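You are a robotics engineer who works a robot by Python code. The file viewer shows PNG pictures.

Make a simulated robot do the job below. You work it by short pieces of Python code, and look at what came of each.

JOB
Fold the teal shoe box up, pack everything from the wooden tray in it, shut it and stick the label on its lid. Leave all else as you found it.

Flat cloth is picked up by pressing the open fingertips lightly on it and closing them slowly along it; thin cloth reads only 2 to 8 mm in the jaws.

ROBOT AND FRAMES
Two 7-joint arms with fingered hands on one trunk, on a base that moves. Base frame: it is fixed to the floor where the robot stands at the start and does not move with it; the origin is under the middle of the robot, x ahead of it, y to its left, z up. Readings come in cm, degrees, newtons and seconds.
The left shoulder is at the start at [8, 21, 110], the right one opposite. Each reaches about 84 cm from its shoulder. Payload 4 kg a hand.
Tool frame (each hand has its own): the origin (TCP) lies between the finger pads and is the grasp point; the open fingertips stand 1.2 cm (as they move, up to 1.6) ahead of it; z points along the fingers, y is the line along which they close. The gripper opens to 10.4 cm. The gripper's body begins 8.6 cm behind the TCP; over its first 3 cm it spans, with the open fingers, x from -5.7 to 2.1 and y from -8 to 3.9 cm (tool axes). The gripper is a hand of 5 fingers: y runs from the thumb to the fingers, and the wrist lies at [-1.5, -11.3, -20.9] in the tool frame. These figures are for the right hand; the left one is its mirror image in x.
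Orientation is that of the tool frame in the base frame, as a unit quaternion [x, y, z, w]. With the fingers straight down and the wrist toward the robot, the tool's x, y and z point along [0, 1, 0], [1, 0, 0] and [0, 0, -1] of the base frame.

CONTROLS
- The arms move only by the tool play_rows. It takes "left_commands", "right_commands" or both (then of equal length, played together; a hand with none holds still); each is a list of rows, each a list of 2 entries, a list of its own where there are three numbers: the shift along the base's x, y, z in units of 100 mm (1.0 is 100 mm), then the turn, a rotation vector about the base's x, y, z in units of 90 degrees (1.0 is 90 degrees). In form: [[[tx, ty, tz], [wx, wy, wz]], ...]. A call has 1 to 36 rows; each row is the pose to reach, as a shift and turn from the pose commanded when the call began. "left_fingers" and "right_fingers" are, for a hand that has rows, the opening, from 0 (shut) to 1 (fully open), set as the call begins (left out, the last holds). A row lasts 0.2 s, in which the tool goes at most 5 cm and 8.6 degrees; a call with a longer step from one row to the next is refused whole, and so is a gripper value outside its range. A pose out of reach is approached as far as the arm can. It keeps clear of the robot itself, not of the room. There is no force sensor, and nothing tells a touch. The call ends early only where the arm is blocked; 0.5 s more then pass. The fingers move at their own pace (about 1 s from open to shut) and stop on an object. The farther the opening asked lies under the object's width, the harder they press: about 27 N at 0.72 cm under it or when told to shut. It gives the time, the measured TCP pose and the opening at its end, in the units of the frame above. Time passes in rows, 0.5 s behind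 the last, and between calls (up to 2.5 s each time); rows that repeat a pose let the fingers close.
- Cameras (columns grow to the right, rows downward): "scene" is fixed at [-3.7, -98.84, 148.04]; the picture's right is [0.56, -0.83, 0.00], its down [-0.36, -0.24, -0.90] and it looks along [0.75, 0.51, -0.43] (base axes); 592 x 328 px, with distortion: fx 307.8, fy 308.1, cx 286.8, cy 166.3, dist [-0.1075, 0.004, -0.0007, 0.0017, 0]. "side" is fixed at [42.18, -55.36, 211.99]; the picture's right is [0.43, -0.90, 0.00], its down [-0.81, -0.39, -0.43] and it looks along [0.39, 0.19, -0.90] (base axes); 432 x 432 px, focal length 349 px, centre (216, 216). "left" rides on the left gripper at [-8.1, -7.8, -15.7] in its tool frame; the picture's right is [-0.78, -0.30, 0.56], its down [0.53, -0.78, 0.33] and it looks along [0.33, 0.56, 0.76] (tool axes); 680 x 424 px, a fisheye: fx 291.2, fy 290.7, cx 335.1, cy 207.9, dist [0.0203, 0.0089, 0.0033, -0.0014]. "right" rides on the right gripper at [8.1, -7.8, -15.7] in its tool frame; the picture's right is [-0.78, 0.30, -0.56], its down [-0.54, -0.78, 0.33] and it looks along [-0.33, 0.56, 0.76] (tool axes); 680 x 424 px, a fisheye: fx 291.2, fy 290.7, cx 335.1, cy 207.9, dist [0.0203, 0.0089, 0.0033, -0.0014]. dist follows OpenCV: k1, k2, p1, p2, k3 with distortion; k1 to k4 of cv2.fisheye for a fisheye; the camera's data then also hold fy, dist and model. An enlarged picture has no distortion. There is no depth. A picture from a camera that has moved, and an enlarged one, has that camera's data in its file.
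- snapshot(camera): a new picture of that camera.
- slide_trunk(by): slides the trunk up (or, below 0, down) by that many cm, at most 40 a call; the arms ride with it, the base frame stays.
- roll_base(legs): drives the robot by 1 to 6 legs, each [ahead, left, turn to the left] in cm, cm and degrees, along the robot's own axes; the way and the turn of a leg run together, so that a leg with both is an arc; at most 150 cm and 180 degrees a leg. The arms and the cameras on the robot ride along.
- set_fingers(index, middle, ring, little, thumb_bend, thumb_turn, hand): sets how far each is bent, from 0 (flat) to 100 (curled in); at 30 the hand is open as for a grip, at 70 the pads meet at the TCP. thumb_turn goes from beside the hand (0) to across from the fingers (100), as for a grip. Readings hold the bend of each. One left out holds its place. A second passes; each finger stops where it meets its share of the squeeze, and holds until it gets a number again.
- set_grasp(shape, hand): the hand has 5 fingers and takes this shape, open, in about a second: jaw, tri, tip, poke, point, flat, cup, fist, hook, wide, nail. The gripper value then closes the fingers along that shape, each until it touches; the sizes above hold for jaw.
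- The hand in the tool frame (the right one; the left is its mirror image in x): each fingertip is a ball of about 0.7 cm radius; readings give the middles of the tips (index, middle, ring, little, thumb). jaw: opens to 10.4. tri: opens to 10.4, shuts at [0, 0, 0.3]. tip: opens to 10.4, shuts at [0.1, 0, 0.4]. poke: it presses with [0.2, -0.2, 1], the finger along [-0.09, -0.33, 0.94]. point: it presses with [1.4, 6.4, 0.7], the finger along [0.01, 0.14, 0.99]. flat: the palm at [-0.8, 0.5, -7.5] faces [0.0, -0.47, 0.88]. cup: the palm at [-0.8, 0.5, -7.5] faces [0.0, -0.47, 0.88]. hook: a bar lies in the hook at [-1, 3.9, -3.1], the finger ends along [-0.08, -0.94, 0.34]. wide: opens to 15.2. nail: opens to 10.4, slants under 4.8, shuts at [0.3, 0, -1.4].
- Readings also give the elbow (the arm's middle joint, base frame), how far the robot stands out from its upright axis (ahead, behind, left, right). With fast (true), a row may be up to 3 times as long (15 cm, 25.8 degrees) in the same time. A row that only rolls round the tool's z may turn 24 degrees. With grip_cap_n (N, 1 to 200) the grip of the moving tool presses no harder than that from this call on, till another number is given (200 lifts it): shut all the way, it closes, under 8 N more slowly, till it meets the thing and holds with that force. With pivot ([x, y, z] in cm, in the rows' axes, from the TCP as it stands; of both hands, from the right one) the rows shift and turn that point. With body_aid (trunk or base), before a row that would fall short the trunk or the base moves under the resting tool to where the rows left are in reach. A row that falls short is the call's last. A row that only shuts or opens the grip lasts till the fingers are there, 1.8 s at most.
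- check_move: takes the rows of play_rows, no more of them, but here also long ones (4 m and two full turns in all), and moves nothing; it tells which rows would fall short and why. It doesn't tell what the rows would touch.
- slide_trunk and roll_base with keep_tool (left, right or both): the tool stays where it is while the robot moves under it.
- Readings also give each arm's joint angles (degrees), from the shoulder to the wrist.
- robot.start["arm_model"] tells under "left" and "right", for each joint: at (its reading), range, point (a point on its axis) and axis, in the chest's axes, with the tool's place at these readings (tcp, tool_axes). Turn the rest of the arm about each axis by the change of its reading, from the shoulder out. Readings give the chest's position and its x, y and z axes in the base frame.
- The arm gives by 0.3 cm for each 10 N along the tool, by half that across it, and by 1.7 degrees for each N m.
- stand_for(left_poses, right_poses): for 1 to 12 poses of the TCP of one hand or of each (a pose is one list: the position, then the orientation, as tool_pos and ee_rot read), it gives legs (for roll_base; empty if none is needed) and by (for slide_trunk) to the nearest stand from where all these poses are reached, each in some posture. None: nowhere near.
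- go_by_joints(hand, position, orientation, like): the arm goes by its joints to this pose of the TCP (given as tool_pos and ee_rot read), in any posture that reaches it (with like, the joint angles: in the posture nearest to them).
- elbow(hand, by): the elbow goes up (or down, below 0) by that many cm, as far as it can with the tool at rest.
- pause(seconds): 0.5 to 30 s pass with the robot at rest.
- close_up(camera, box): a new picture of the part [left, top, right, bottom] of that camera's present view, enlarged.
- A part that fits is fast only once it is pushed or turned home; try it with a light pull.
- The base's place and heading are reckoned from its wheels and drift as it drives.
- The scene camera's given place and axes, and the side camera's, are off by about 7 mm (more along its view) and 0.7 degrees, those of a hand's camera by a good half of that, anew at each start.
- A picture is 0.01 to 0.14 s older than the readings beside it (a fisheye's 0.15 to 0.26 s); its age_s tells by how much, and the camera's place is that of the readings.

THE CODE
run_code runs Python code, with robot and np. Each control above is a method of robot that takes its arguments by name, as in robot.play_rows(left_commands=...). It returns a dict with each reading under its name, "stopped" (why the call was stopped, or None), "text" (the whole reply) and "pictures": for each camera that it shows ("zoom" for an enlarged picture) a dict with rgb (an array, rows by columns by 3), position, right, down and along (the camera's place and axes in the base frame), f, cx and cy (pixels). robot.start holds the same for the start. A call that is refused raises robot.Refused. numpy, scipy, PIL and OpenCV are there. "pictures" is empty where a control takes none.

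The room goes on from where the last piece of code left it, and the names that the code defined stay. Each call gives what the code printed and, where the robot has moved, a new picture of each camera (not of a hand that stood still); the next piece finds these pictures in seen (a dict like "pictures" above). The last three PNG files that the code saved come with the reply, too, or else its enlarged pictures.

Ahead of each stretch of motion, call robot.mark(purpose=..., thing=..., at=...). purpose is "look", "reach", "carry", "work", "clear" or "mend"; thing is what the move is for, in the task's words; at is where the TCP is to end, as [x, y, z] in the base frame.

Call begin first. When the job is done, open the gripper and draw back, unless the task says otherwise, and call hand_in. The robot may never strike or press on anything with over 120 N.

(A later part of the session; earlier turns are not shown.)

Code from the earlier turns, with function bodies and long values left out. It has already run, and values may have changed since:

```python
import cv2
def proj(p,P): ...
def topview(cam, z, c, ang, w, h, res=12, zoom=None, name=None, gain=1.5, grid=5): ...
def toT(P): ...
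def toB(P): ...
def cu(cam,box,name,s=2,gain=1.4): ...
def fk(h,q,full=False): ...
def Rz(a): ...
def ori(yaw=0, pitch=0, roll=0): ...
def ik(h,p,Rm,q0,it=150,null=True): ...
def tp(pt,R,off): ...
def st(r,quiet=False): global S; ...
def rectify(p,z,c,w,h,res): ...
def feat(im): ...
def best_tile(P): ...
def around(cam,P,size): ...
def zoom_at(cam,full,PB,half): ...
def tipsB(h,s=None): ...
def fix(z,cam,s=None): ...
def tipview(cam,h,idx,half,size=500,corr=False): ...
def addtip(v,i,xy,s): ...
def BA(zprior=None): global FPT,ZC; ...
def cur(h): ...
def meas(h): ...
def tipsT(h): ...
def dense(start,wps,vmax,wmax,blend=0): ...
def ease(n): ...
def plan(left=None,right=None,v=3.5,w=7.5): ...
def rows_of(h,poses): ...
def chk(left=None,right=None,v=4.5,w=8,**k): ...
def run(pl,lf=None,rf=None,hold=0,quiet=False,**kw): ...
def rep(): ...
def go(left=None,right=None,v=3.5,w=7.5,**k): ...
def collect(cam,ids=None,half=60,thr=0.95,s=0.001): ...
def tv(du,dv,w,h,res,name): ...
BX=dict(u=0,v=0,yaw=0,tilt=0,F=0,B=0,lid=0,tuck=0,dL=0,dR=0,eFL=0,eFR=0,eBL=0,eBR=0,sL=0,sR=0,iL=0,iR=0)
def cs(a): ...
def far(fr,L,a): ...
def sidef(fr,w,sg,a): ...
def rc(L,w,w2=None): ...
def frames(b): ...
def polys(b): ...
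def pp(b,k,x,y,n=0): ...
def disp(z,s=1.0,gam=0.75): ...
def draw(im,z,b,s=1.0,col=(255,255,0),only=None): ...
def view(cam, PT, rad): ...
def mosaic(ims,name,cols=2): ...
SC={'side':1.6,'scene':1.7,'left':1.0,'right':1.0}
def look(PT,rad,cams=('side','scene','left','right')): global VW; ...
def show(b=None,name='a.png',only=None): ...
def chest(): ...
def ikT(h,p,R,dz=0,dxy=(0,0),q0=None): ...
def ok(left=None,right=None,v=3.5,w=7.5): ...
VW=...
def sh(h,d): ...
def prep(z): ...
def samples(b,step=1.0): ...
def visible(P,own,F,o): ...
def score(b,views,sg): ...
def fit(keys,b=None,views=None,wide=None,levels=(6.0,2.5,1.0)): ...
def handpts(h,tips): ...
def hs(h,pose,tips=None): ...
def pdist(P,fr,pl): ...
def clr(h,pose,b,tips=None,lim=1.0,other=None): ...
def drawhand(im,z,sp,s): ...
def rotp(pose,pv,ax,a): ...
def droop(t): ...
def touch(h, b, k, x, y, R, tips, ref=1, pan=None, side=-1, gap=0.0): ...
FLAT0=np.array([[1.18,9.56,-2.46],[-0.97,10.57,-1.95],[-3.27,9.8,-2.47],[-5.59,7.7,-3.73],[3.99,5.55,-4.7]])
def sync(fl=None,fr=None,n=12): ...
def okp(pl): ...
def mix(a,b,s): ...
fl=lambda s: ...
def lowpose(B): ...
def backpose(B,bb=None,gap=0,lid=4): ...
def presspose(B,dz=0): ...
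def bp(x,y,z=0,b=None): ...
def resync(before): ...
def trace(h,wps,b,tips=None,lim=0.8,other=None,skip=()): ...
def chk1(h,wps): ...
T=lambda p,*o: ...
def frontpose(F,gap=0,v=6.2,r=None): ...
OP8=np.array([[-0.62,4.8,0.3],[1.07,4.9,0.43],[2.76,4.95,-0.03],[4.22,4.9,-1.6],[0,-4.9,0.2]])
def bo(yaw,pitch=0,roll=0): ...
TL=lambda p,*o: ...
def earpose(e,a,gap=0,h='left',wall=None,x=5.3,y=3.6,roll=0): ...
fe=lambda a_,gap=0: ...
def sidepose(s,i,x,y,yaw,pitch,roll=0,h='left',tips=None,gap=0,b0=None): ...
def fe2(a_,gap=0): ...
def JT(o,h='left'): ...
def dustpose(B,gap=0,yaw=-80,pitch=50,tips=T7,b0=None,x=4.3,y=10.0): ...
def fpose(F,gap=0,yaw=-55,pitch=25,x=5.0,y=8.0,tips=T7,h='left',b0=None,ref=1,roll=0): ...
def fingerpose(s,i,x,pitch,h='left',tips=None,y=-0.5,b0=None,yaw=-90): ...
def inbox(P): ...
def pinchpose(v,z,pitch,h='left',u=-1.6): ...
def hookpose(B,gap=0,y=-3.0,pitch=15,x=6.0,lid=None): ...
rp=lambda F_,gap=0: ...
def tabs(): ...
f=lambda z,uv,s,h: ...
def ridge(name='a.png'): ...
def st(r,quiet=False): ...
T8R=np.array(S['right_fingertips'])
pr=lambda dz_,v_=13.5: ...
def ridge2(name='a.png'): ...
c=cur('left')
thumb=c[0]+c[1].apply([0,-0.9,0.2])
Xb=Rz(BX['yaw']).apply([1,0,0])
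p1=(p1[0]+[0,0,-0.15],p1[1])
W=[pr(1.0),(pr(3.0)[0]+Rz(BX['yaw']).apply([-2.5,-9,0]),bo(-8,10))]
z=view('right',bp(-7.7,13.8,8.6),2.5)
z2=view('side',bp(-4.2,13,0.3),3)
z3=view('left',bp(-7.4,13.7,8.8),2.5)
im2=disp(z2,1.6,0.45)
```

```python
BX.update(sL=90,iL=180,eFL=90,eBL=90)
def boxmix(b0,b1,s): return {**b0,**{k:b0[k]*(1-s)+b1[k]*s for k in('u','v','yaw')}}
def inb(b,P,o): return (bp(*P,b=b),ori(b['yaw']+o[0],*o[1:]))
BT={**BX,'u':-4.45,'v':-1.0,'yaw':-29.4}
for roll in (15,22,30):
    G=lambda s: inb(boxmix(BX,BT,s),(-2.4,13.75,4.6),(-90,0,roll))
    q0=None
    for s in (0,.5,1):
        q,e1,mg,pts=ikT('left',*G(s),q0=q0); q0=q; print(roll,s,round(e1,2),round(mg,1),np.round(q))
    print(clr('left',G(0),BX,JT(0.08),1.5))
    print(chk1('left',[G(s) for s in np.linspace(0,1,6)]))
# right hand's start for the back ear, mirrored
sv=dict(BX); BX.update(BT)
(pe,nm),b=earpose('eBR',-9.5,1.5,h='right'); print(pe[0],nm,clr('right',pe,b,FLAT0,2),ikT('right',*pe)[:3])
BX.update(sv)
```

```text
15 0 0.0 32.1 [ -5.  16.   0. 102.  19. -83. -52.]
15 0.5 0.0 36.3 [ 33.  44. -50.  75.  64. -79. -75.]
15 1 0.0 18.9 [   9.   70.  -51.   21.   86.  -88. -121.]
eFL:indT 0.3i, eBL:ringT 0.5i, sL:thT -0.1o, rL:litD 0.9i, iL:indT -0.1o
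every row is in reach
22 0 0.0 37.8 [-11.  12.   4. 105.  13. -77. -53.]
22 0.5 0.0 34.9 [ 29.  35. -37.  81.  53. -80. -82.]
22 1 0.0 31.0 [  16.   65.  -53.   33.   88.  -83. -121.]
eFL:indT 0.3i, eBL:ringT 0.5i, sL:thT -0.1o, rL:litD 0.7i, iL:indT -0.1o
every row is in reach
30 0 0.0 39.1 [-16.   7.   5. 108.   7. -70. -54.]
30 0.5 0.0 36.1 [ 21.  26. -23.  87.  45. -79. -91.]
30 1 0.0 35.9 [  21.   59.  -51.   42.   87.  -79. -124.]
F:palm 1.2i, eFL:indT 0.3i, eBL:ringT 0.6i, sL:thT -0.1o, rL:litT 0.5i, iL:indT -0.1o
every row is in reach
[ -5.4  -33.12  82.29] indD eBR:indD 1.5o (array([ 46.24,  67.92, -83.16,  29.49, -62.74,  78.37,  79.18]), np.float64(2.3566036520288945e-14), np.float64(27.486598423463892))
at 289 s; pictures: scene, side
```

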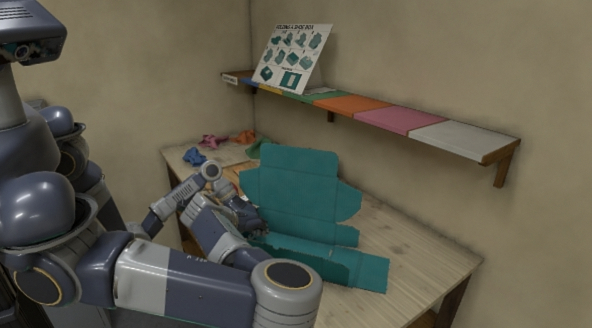

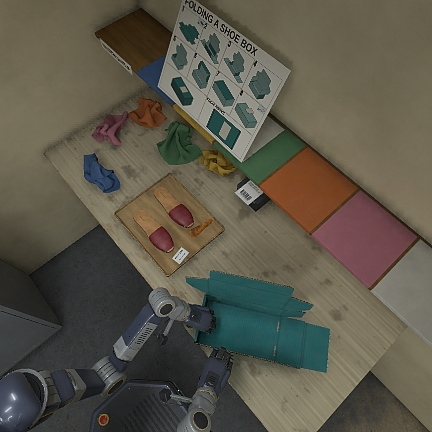

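```python
B0_=dict(BX)
G=lambda s: inb(boxmix(B0_,BT,s),(-2.4,13.72,3.9),(-90,0,20))
robot.mark(purpose='carry',thing='shoe box, turned to fold its right side',at=[float(x) for x in toB(G(1)[0])])
go(left=[G(0)],v=2,w=7,quiet=True)
go(left=[G(0)],lf=0.0,hold=1)
r0=cur('right'); r1=(np.array([-23.,-20,97]),ori(30,10)); r2=(np.array([-17.,-39,94]),ori(55,8))
fr_=lambda s: mix(r0,r1,s*2) if s<0.5 else mix(r1,r2,s*2-1)
pl=sync(G,fr_,16)
for i in range(0,16,3):
    s=ease(16)[0][i]; print(i,clr('right',pl['right'][i],boxmix(B0_,BT,s),T8R,3))
if okp(pl):
    run(pl)
    BX.update(u=BT['u'],v=BT['v'],yaw=BT['yaw'])
    look(bp(0,-3,6),26); fit(['u','v','yaw'],wide={'yaw':(-34,-20)}); fit(['u','v','yaw','F','B','eFR','eBR'],levels=(2.5,1.0)); show(BX)
```

```text
t 291.8
  left [-12.62  13.29  86.06] err [-0.01 -0.1   0.14] [-0.3  0.2 -0.1] open 0.21 bend [ 69  70  70  71  67 100] q [-14  13   9 104  15 -78 -54] elb [-50.  21.  91.]
  right [-17.72   0.42  94.1 ] err [ 0.07 -0.15 -0.11] [-0.1  0.1  0.1] open 8.11 bend [38 38 38 38 39 99] q [  34   79 -103  118   29  -65   74] elb [-30. -37. 116.]
0 
3 
6 
9 
12 
15 
t 297.7
  left [ 0.14 12.07 86.05] err [-0.05 -0.06  0.13] [0.1 0.2 0. ] open 0.05 bend [ 66  70  71  72  68 100] q [   1   60    3   29   38  -95 -127] elb [-29.  23. 105.]
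  right [-17.07 -38.87  94.04] err [-0.07  0.13  0.04] [ 0.1  0.1 -0.1] open 8.11 bend [38 38 38 38 39 99] q [ 76  51 -50  78  84 -96 -66] elb [-50. -42. 101.]
{'u': -2.2, 'v': 0.1, 'yaw': -22.41}
{'u': -2.26, 'v': -0.29, 'yaw': -22.1, 'F': 87.38, 'B': 88.38, 'eFR': -10.0, 'eBR': -17.38}
at 298 s; pictures: scene, right, left, side, a.png
```

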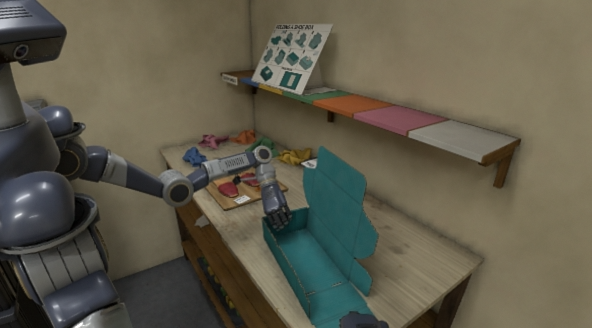

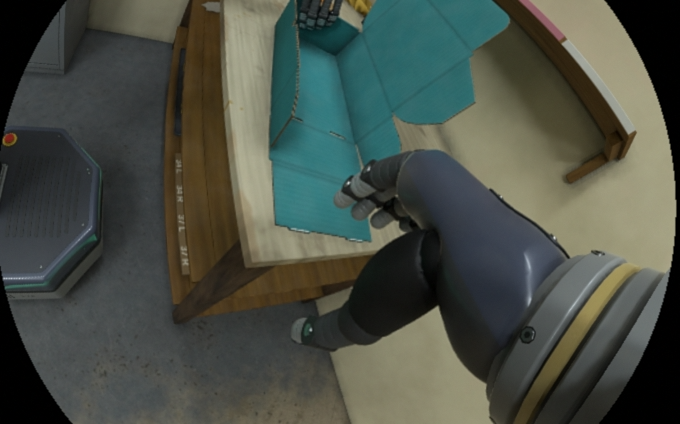

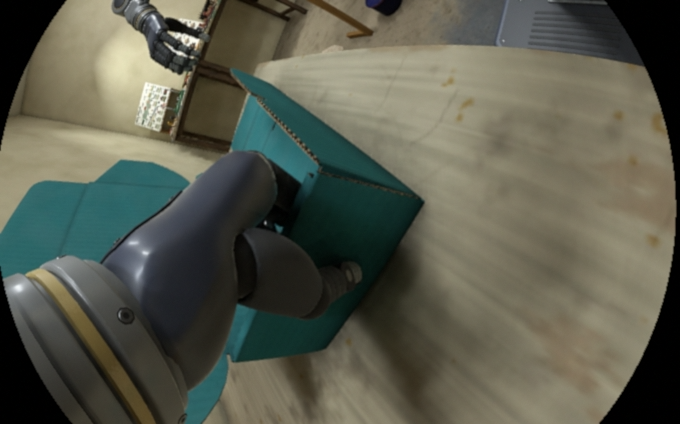

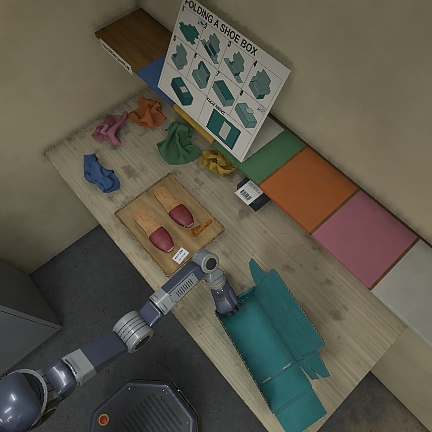

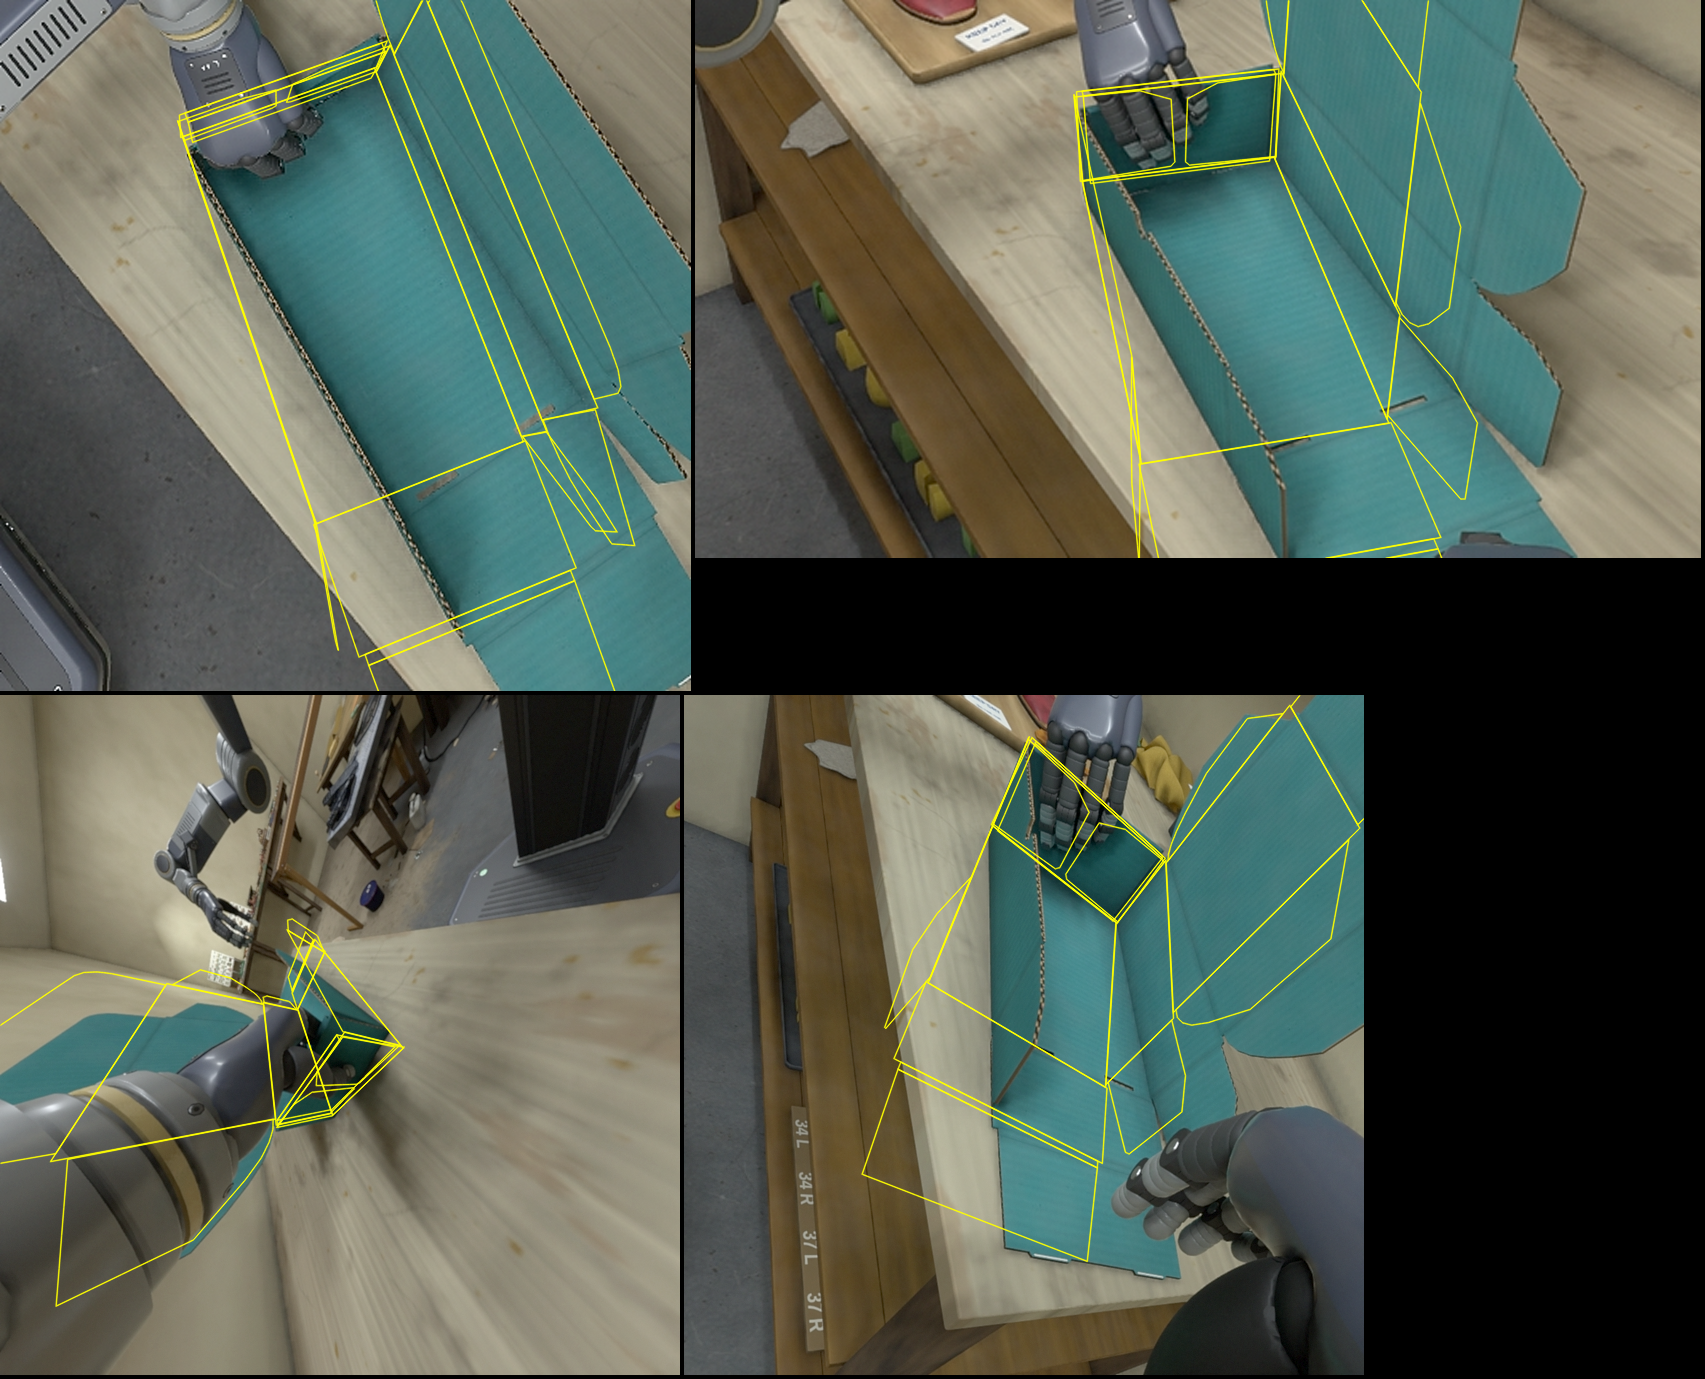

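```python
BX.update(F=88,B=86,eFR=-2,eBR=-9)
def fitpose(pivot,yaws,du=(-1,0,1)):
    P=bp(*pivot); best=[]
    for yw in yaws:
        for a in du:
            for c_ in du:
                o=P[:2]-Rz(yw).apply(pivot)[:2]+[a,c_]
                best.append((score({**BX,'u':o[0],'v':o[1],'yaw':yw},list(VW.values()),6.0),o[0],o[1],yw))
    best.sort(reverse=True); BX.update(u=best[0][1],v=best[0][2],yaw=best[0][3]); fit(['u','v','yaw'])
fitpose((-2.4,13.72,0),np.arange(-20,0,1.5))
fit(['F','B','eFR','eBR','lid'],levels=(2.5,1.0)); show(BX); print(inbox(tipsT('left')).round(2))
```

```text
{'u': -0.11, 'v': -1.92, 'yaw': -10.91}
{'F': 87.75, 'B': 84.75, 'eFR': -1.75, 'eBR': -7.5, 'lid': 0.62}
[[-3.07 13.01  3.31]
 [-1.57 12.82  3.94]
 [-0.12 12.73  5.06]
 [ 0.84 12.4   6.64]
 [-2.12 14.61  3.66]]
at 298 s; pictures: a.png
```

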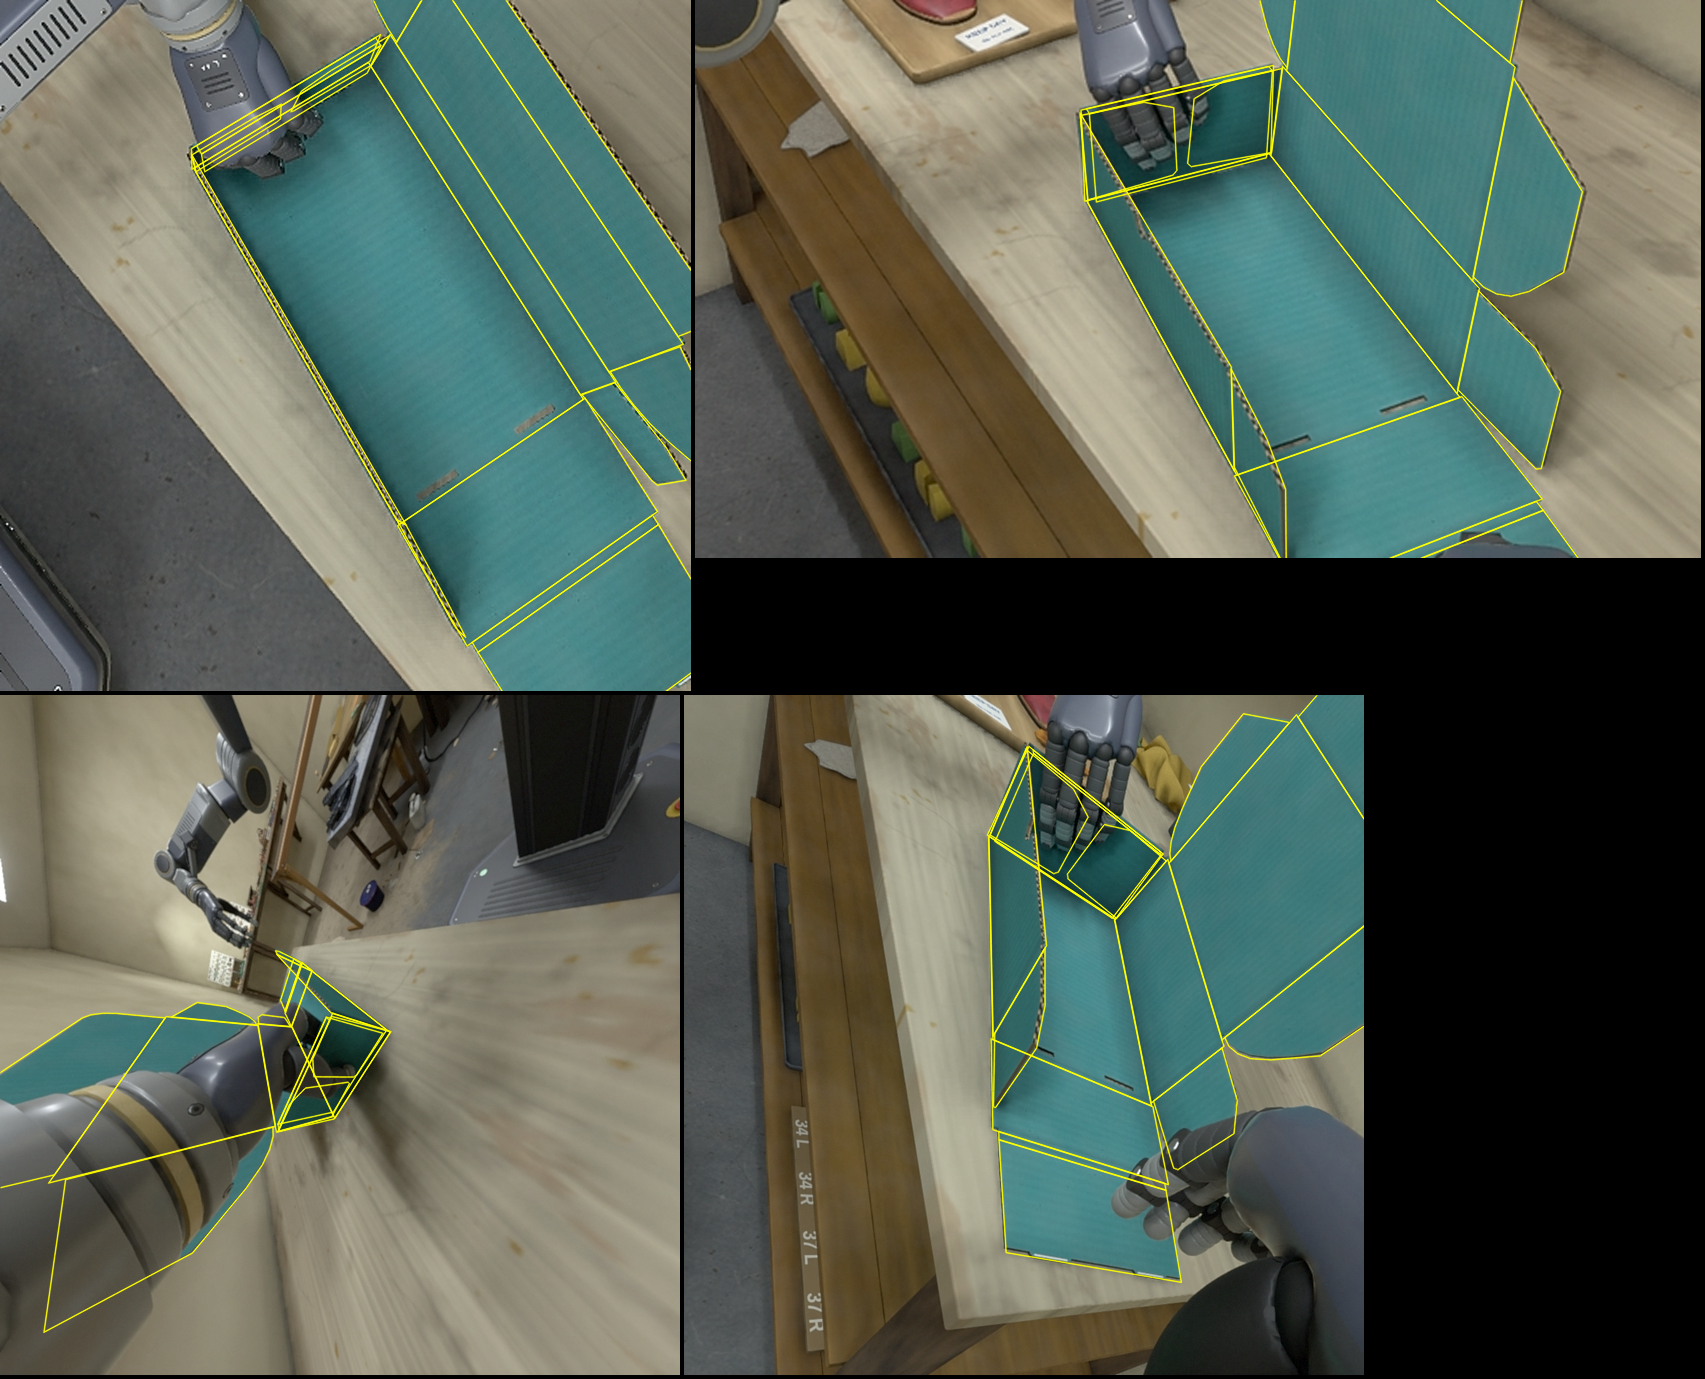

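```python
piv=np.array([-2.3,13.72,0]); P0=bp(*piv); B0_=dict(BX)
def boxat(yw):
    o=P0[:2]-Rz(yw).apply(piv)[:2]; return {**B0_,'u':o[0],'v':o[1],'yaw':yw}
def hk(yw,gap=0,dz=0):
    b=boxat(yw); return tp(bp(-7.05+gap,-8.5,5.0+dz,b=b),ori(np.interp(yw,[-30,-11],[-18,-2]),0),T8R[1])
W0=[(np.array([-17.,-26,96]),ori(25,5)),hk(-10.9,2.2,6.5),hk(-10.9,1.8)]
W1=[hk(y_) for y_ in (-12,-18,-24,-29.8)]
othL=hs('left',meas('left'))
print(boxat(-29.4)); print(clr('right',W1[0],boxat(-12),T8R,1.5,othL),'|',clr('right',W1[-1],boxat(-29.8),T8R,1.5,othL))
if trace('right',W0,BX,T8R,1.0,othL) and ok(right=W0+W1):
    robot.mark(purpose='carry',thing='shoe box, turned to fold its right side',at=[float(x) for x in toB(W1[-1][0])])
    go(right=W0,v=4,w=8,quiet=True); go(right=W1,v=1.8,w=5)
    BX.update(boxat(-29.4))
    look(bp(0,-3,6),26); fitpose(tuple(piv),np.arange(-34,-22,1.5)); fit(['F','B','eFR','eBR'],levels=(2.5,1.0)); show(BX)
```

```text
{'u': np.float64(-4.50135518104327), 'v': np.float64(-1.0957681731092777), 'yaw': -29.4, 'tilt': 0, 'F': 87.75, 'B': 84.75, 'lid': 0.625, 'tuck': 0, 'dL': 2, 'dR': 2.375, 'eFL': 90, 'eFR': -1.75, 'eBL': 90, 'eBR': -7.5, 'sL': 90, 'sR': 0, 'iL': 180, 'iR': 0}
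F:indT -0.1i | F:indT -0.2i
t 303.1
  left [ 0.05 12.15 85.97] err [-0.14  0.02  0.05] [ 0.2 -0.  -0.3] open 0.0 bend [ 70  70  70  71  68 100] q [   1   60    3   30   38  -95 -128] elb [-29.  23. 105.]
  right [-19.12  -2.4   87.54] err [ 0.08 -0.01  0.09] [-0.2 -0.  -0.1] open 8.11 bend [38 38 38 38 39 99] q [  16   30  -70  106   -7 -106   71] elb [-40. -25.  95.]
{'u': -4.28, 'v': -0.77, 'yaw': -29.68}
{'F': 87.75, 'B': 84.75, 'eFR': -0.5, 'eBR': -7.75}
at 303 s; pictures: scene, right, side, a.png
```

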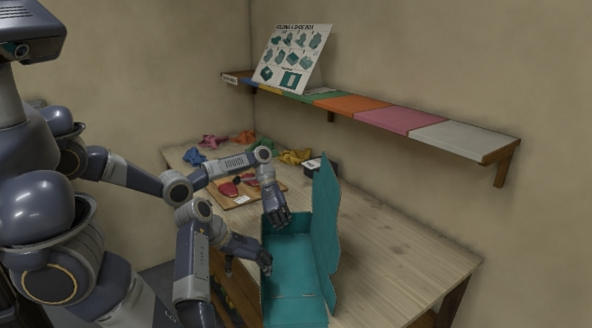

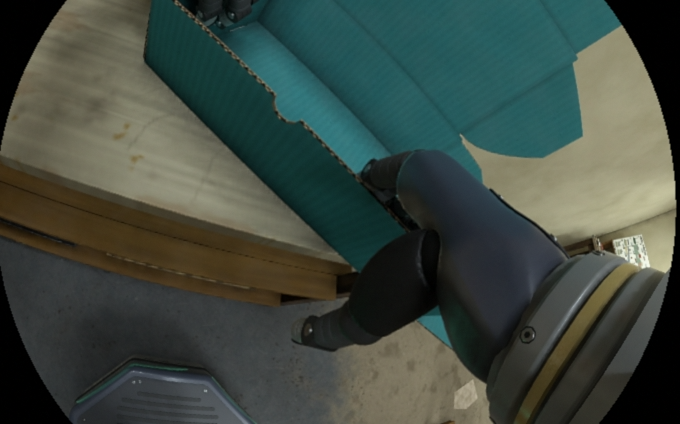

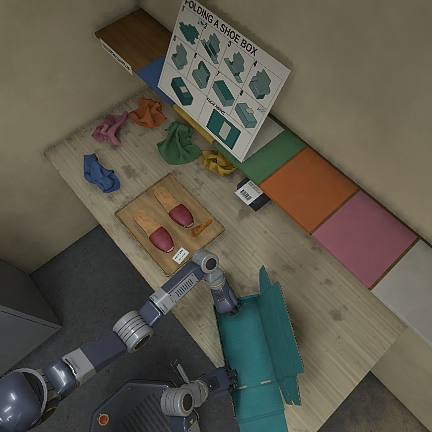

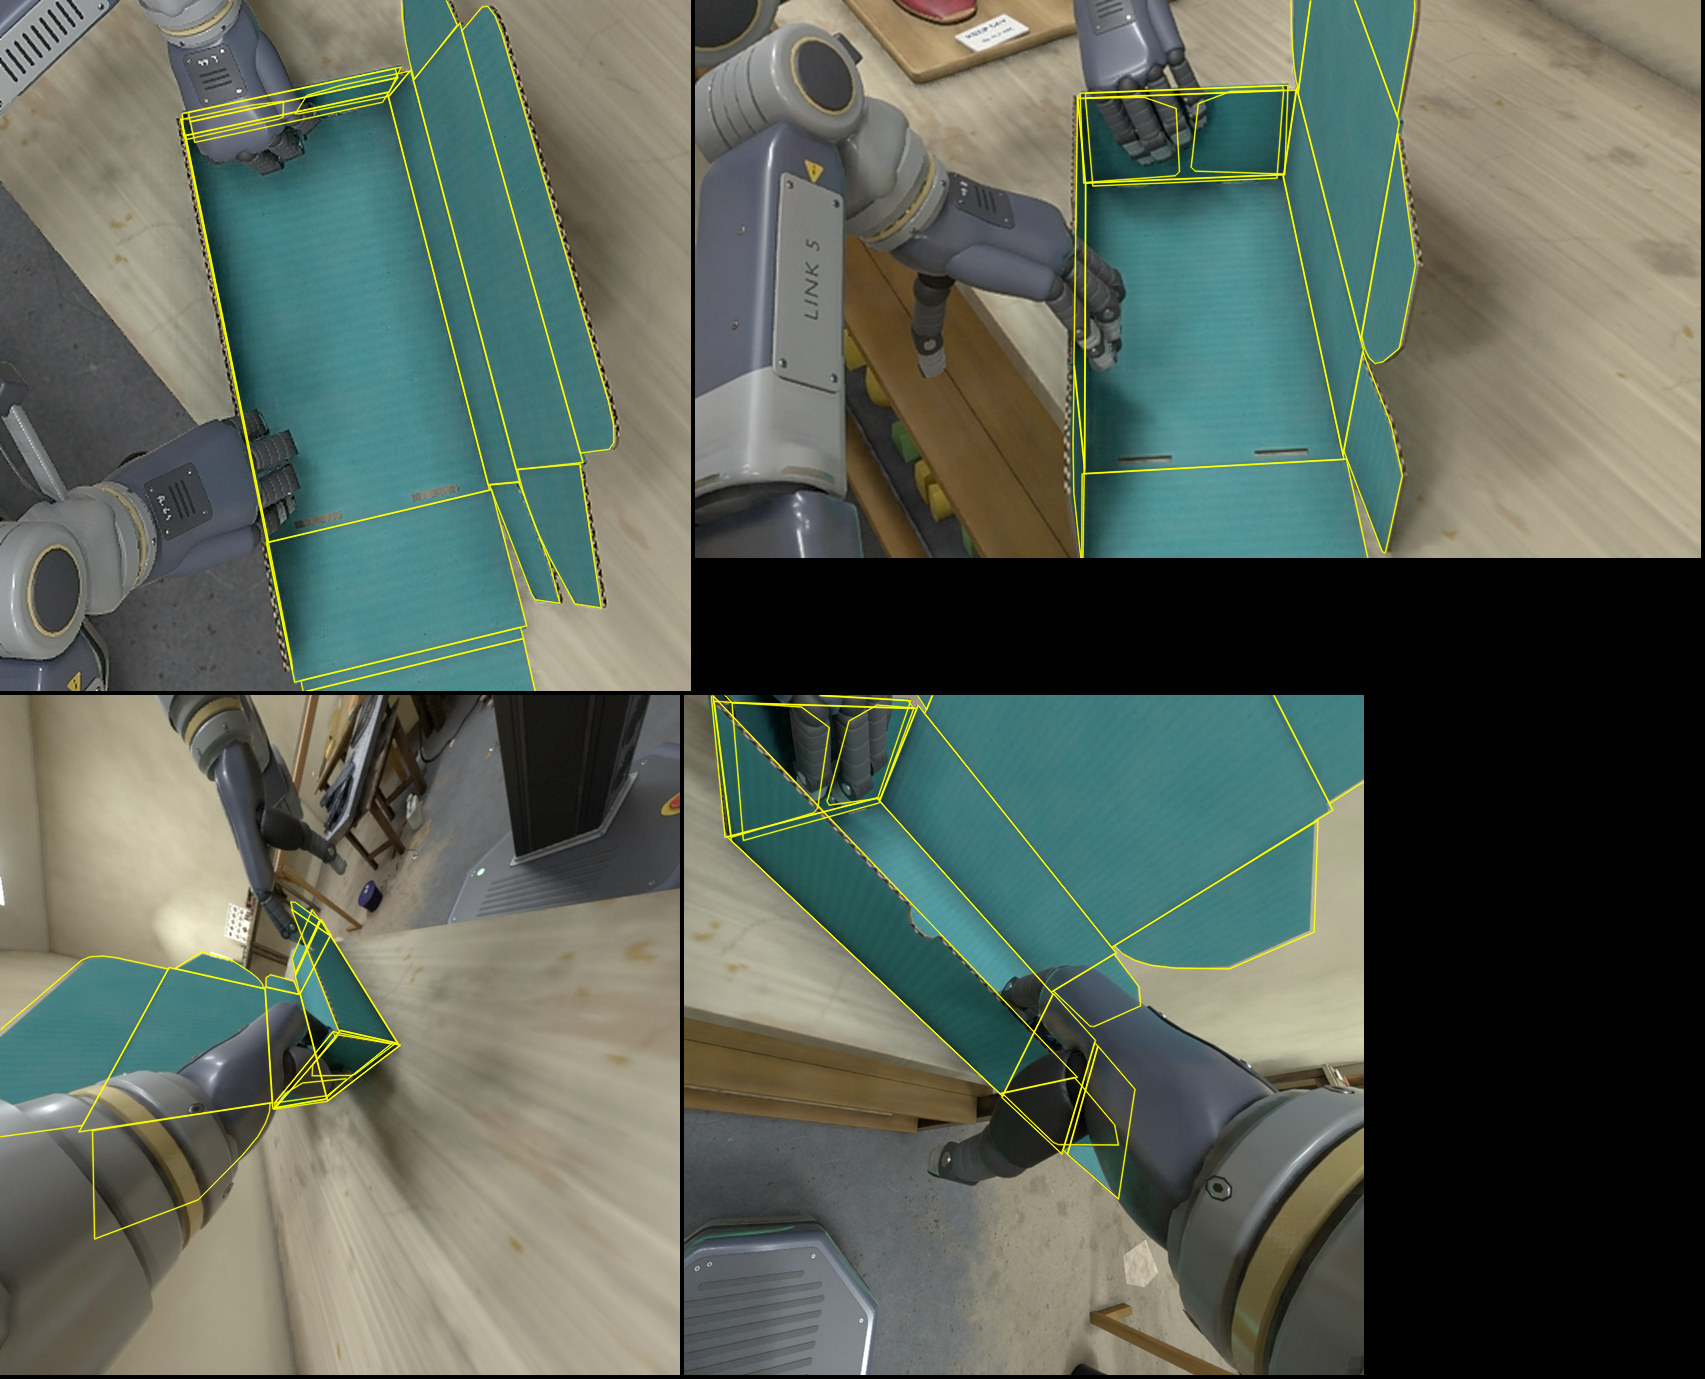

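```python
LHp=(bp(-0.3,4,0.6),bo(-22,0))
c=cur('left')
WL=[(c[0]+[0,0,3.0],c[1]),(bp(-2,12.5,11.5),bo(-72,0,12)),(bp(-0.6,5.5,11),bo(-35,0,2)),(LHp[0]+[0,0,5],LHp[1]),(LHp[0]+[0,0,1.3],LHp[1])]
(pe,nm),b=earpose('eBR',-8,1.6,h='right')
back=Rz(BX['yaw']).apply([0,-1,0])
E1=(pe[0]+5.5*back+[0,0,2.5],pe[1])
cr=cur('right')
WR=[(cr[0]+Rz(BX['yaw']).apply([0.8,0,0])+[0,0,7],cr[1]),(bp(-6,-26,13),bo(50,4)),(E1[0]+[-3,0,5],bo(92,6))]
print(trace('left',WL,BX,OP8,0.8,skip=('base','table')),trace('right',WR,BX,T8R,0.8), clr('right',WR[-1],BX,FLAT0,3))
pl=plan(WL,WR,v=3.5,w=7.5)
print(min(float(np.min(np.linalg.norm(hs('left',a,OP8)[1][:,None]-hs('right',b_,T8R)[1][None],axis=2))) for a,b_ in zip(pl['left'],pl['right'])))
print(okp(pl), WR[-1][0])
```

```text
r 0 / 26 F:indT -0.2i
   r 1 / 26 F:indT -0.0i
   r 2 / 26 F:indT 0.3i
True False 
14.888859257060727
True [-11.18 -37.78  89.69]
at 303 s; pictures: scene, side
```

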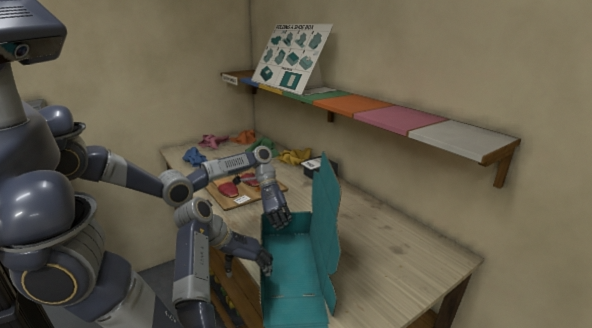

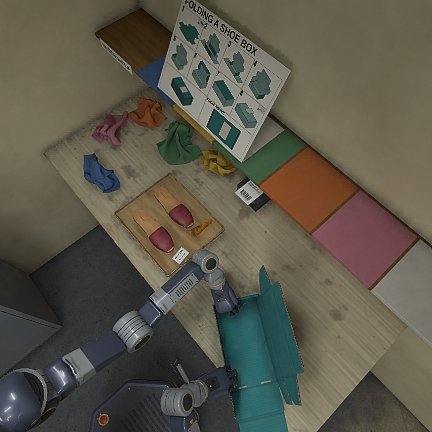

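```python
WR=[(cr[0]+Rz(BX['yaw']).apply([1.0,0,0])+[0,0,0.7],cr[1])]+WR
robot.mark(purpose='reach',thing='back-right ear of the shoe box',at=[float(x) for x in toB(WR[-1][0])])
go(left=WL,right=WR,v=3.5,w=7.5,lf=0.8,quiet=True)
st(robot.set_grasp(shape='flat',hand='right'))
look(bp(0,-3,6),26); fit(['u','v','yaw'],levels=(2.5,1.0)); fit(['F','B','eFR','eBR'],levels=(2.5,1.0)); show(BX)
print(S['right_fingertips'],S['left_fingertips'])
```

```text
t 308.3 stopped: None
  left T [-2.58  2.64 83.93] open 8.45 jaw q [-18  40  11  62  19 -74 -44] elb [-38.  17.  97.]
  right T [-11.02 -37.8   89.79] open 9.61 flat q [ 64  58 -56  60  87 -89 -78] elb [-45. -43. 104.]
{'u': -4.49, 'v': -0.64, 'yaw': -28.19}
{'F': 87.75, 'B': 85.62, 'eFR': -0.38, 'eBR': -9.0}
[[1.08, 9.31, -1.92], [-1.07, 9.95, -1.32], [-3.19, 9.14, -1.79], [-5.34, 7.05, -3.1], [4.65, 5.29, -4.58]] [[-0.62, 4.81, 0.39], [1.09, 4.88, 0.36], [2.68, 4.83, 0.08], [4.23, 4.96, -1.55], [-0.04, -5.03, 0.32]]
at 308 s; pictures: scene, right, left, side, a.png
```

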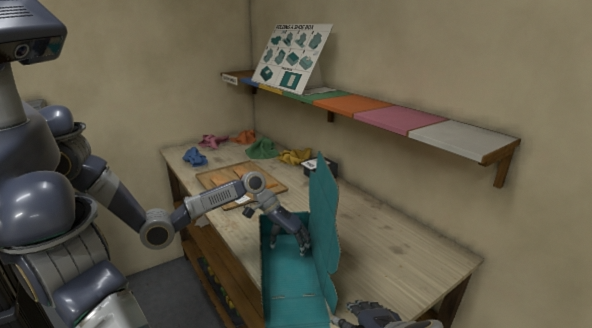

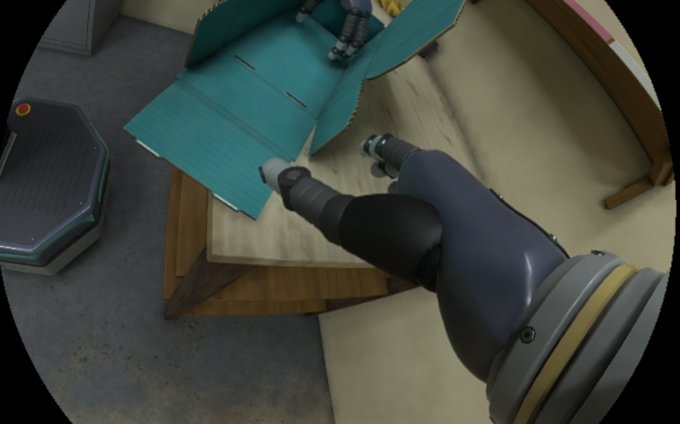

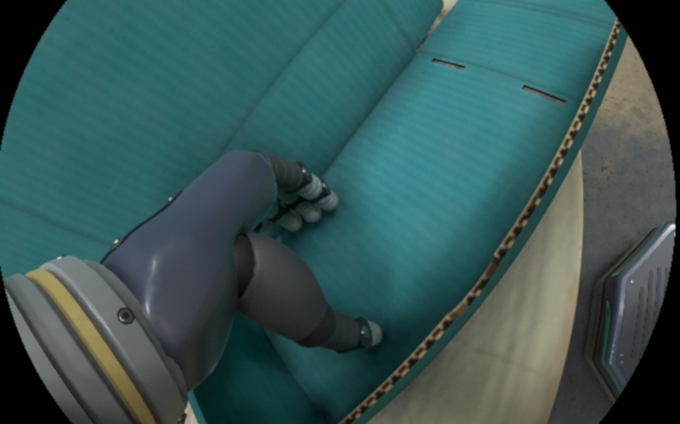

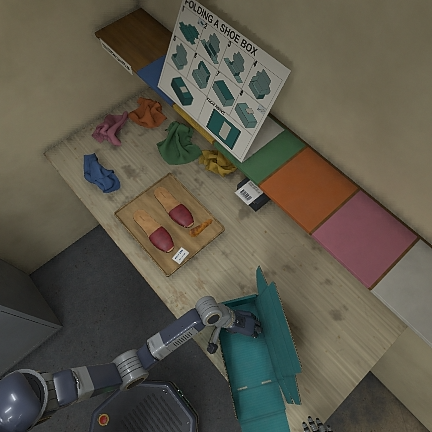

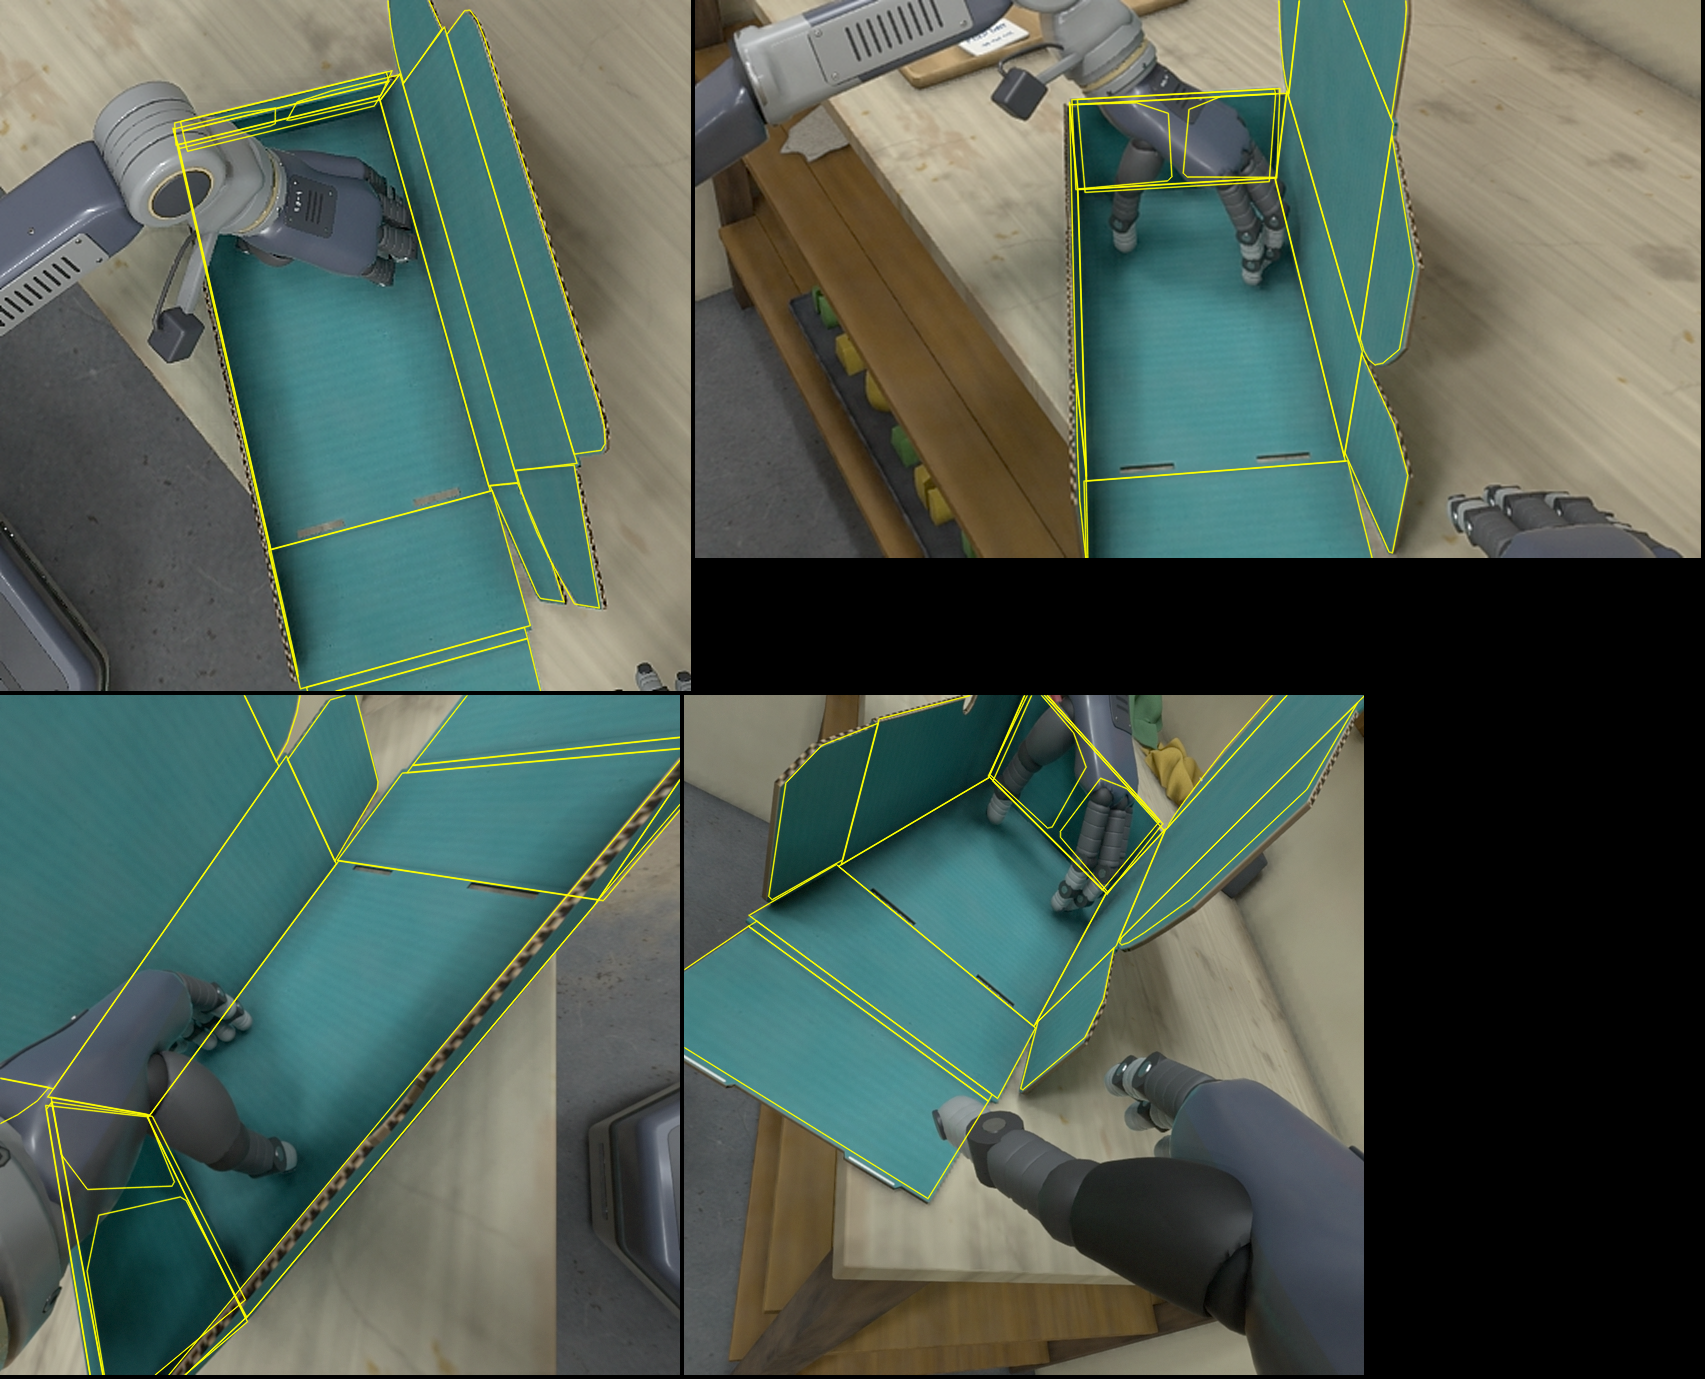

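```python
be=lambda a_,gap=0: earpose('eBR',a_,gap,h='right',x=np.interp(a_,[60,133],[5.3,5.5]),y=3.6,roll=np.interp(a_,[60,133],[0,0]))
othL=hs('left',LHp,OP8); q0=None
As=[-9,5,25,45,68,90,112,133]
for a_ in As:
    (pose,nm),b=be(a_); q,e1,mg,pts=ikT('right',*pose,q0=q0); q0=q
    print(a_,nm,pose[0].round(1),round(e1,1),round(mg),'|',clr('right',pose,b,FLAT0,1.5,othL))
pe=be(-9,1.5)[0][0]; E1=(pe[0]+4.5*Rz(BX['yaw']).apply([0,-1,0])+[0,0,2.0],pe[1])
print(trace('right',[E1,pe],BX,FLAT0,1.0), ok(right=[E1,pe]+[be(a_)[0][0] for a_ in As]))
```

```text
-9 indD [ -6.2 -32.3  82.4] 0.0 30 | eBR:indD -0.0o
5 indT [ -8.1 -32.1  82.5] 0.0 31 | eBR:indT 0.0o
25 indT [-10.6 -31.   82.7] 0.0 33 | eBR:indT 0.0o
45 indT [-12.5 -28.8  82.9] 0.0 35 | eBR:indT 0.0o
68 midT [-14.2 -25.9  83. ] 0.0 38 | eBR:midT 0.0o
90 midT [-14.9 -23.2  83.1] 0.0 36 | eBR:midT -0.0o
112 midT [-15.4 -20.1  83.1] 0.0 36 | eBR:midT -0.0o
133 midT [-15.  -17.4  83. ] 0.0 38 | B:litT 1.4i, eBR:midT -0.0o
True True
at 308 s; pictures: scene, side
```

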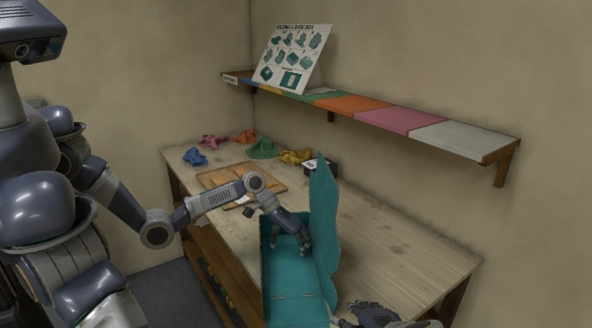

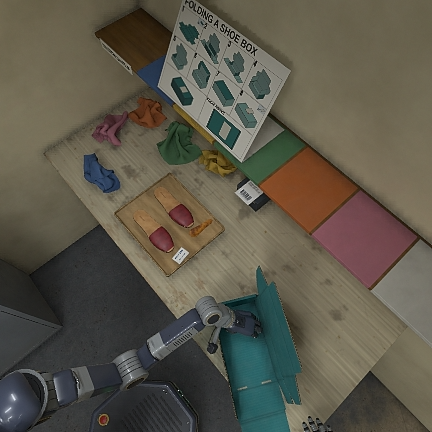

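```python
robot.mark(purpose='work',thing='back-right ear of the shoe box',at=[float(x) for x in toB(be(133)[0][0][0])])
go(left=[LHp],right=[E1,pe],v=3,w=7,quiet=True)
go(right=[be(a_)[0][0] for a_ in As],v=2.0,w=6)
BX['eBR']=130
look(bp(0,-9,5),20); fit(['u','v','yaw'],levels=(2.5,1.0),wide={'eBR':(100,145)}); fit(['F','B','eFR','eBR'],levels=(2.5,1.0)); show(BX)
```

```text
t 312.9
  left [-2.46  2.61 83.45] err [ 0.1  -0.24  0.83] [-0.6 -0.2  0.2] open 8.38 bend [41 37 38 38 38 99] q [-18  40  11  60  19 -73 -45] elb [-37.  17.  97.]
  right [-15.01 -17.47  83.09] err [-0.05 -0.11  0.08] [-0.  -0.3 -0.4] open 0.0 bend [ 0  1  0  0 32  0] q [ 74  21 -74 100  45 -69 -35] elb [-53. -30.  93.]
{'u': -4.61, 'v': -0.83, 'yaw': -28.06, 'eBR': 134.0}
{'F': 87.75, 'B': 85.62, 'eFR': -1.38, 'eBR': 135.0}
at 313 s; pictures: scene, right, left, side, a.png
```

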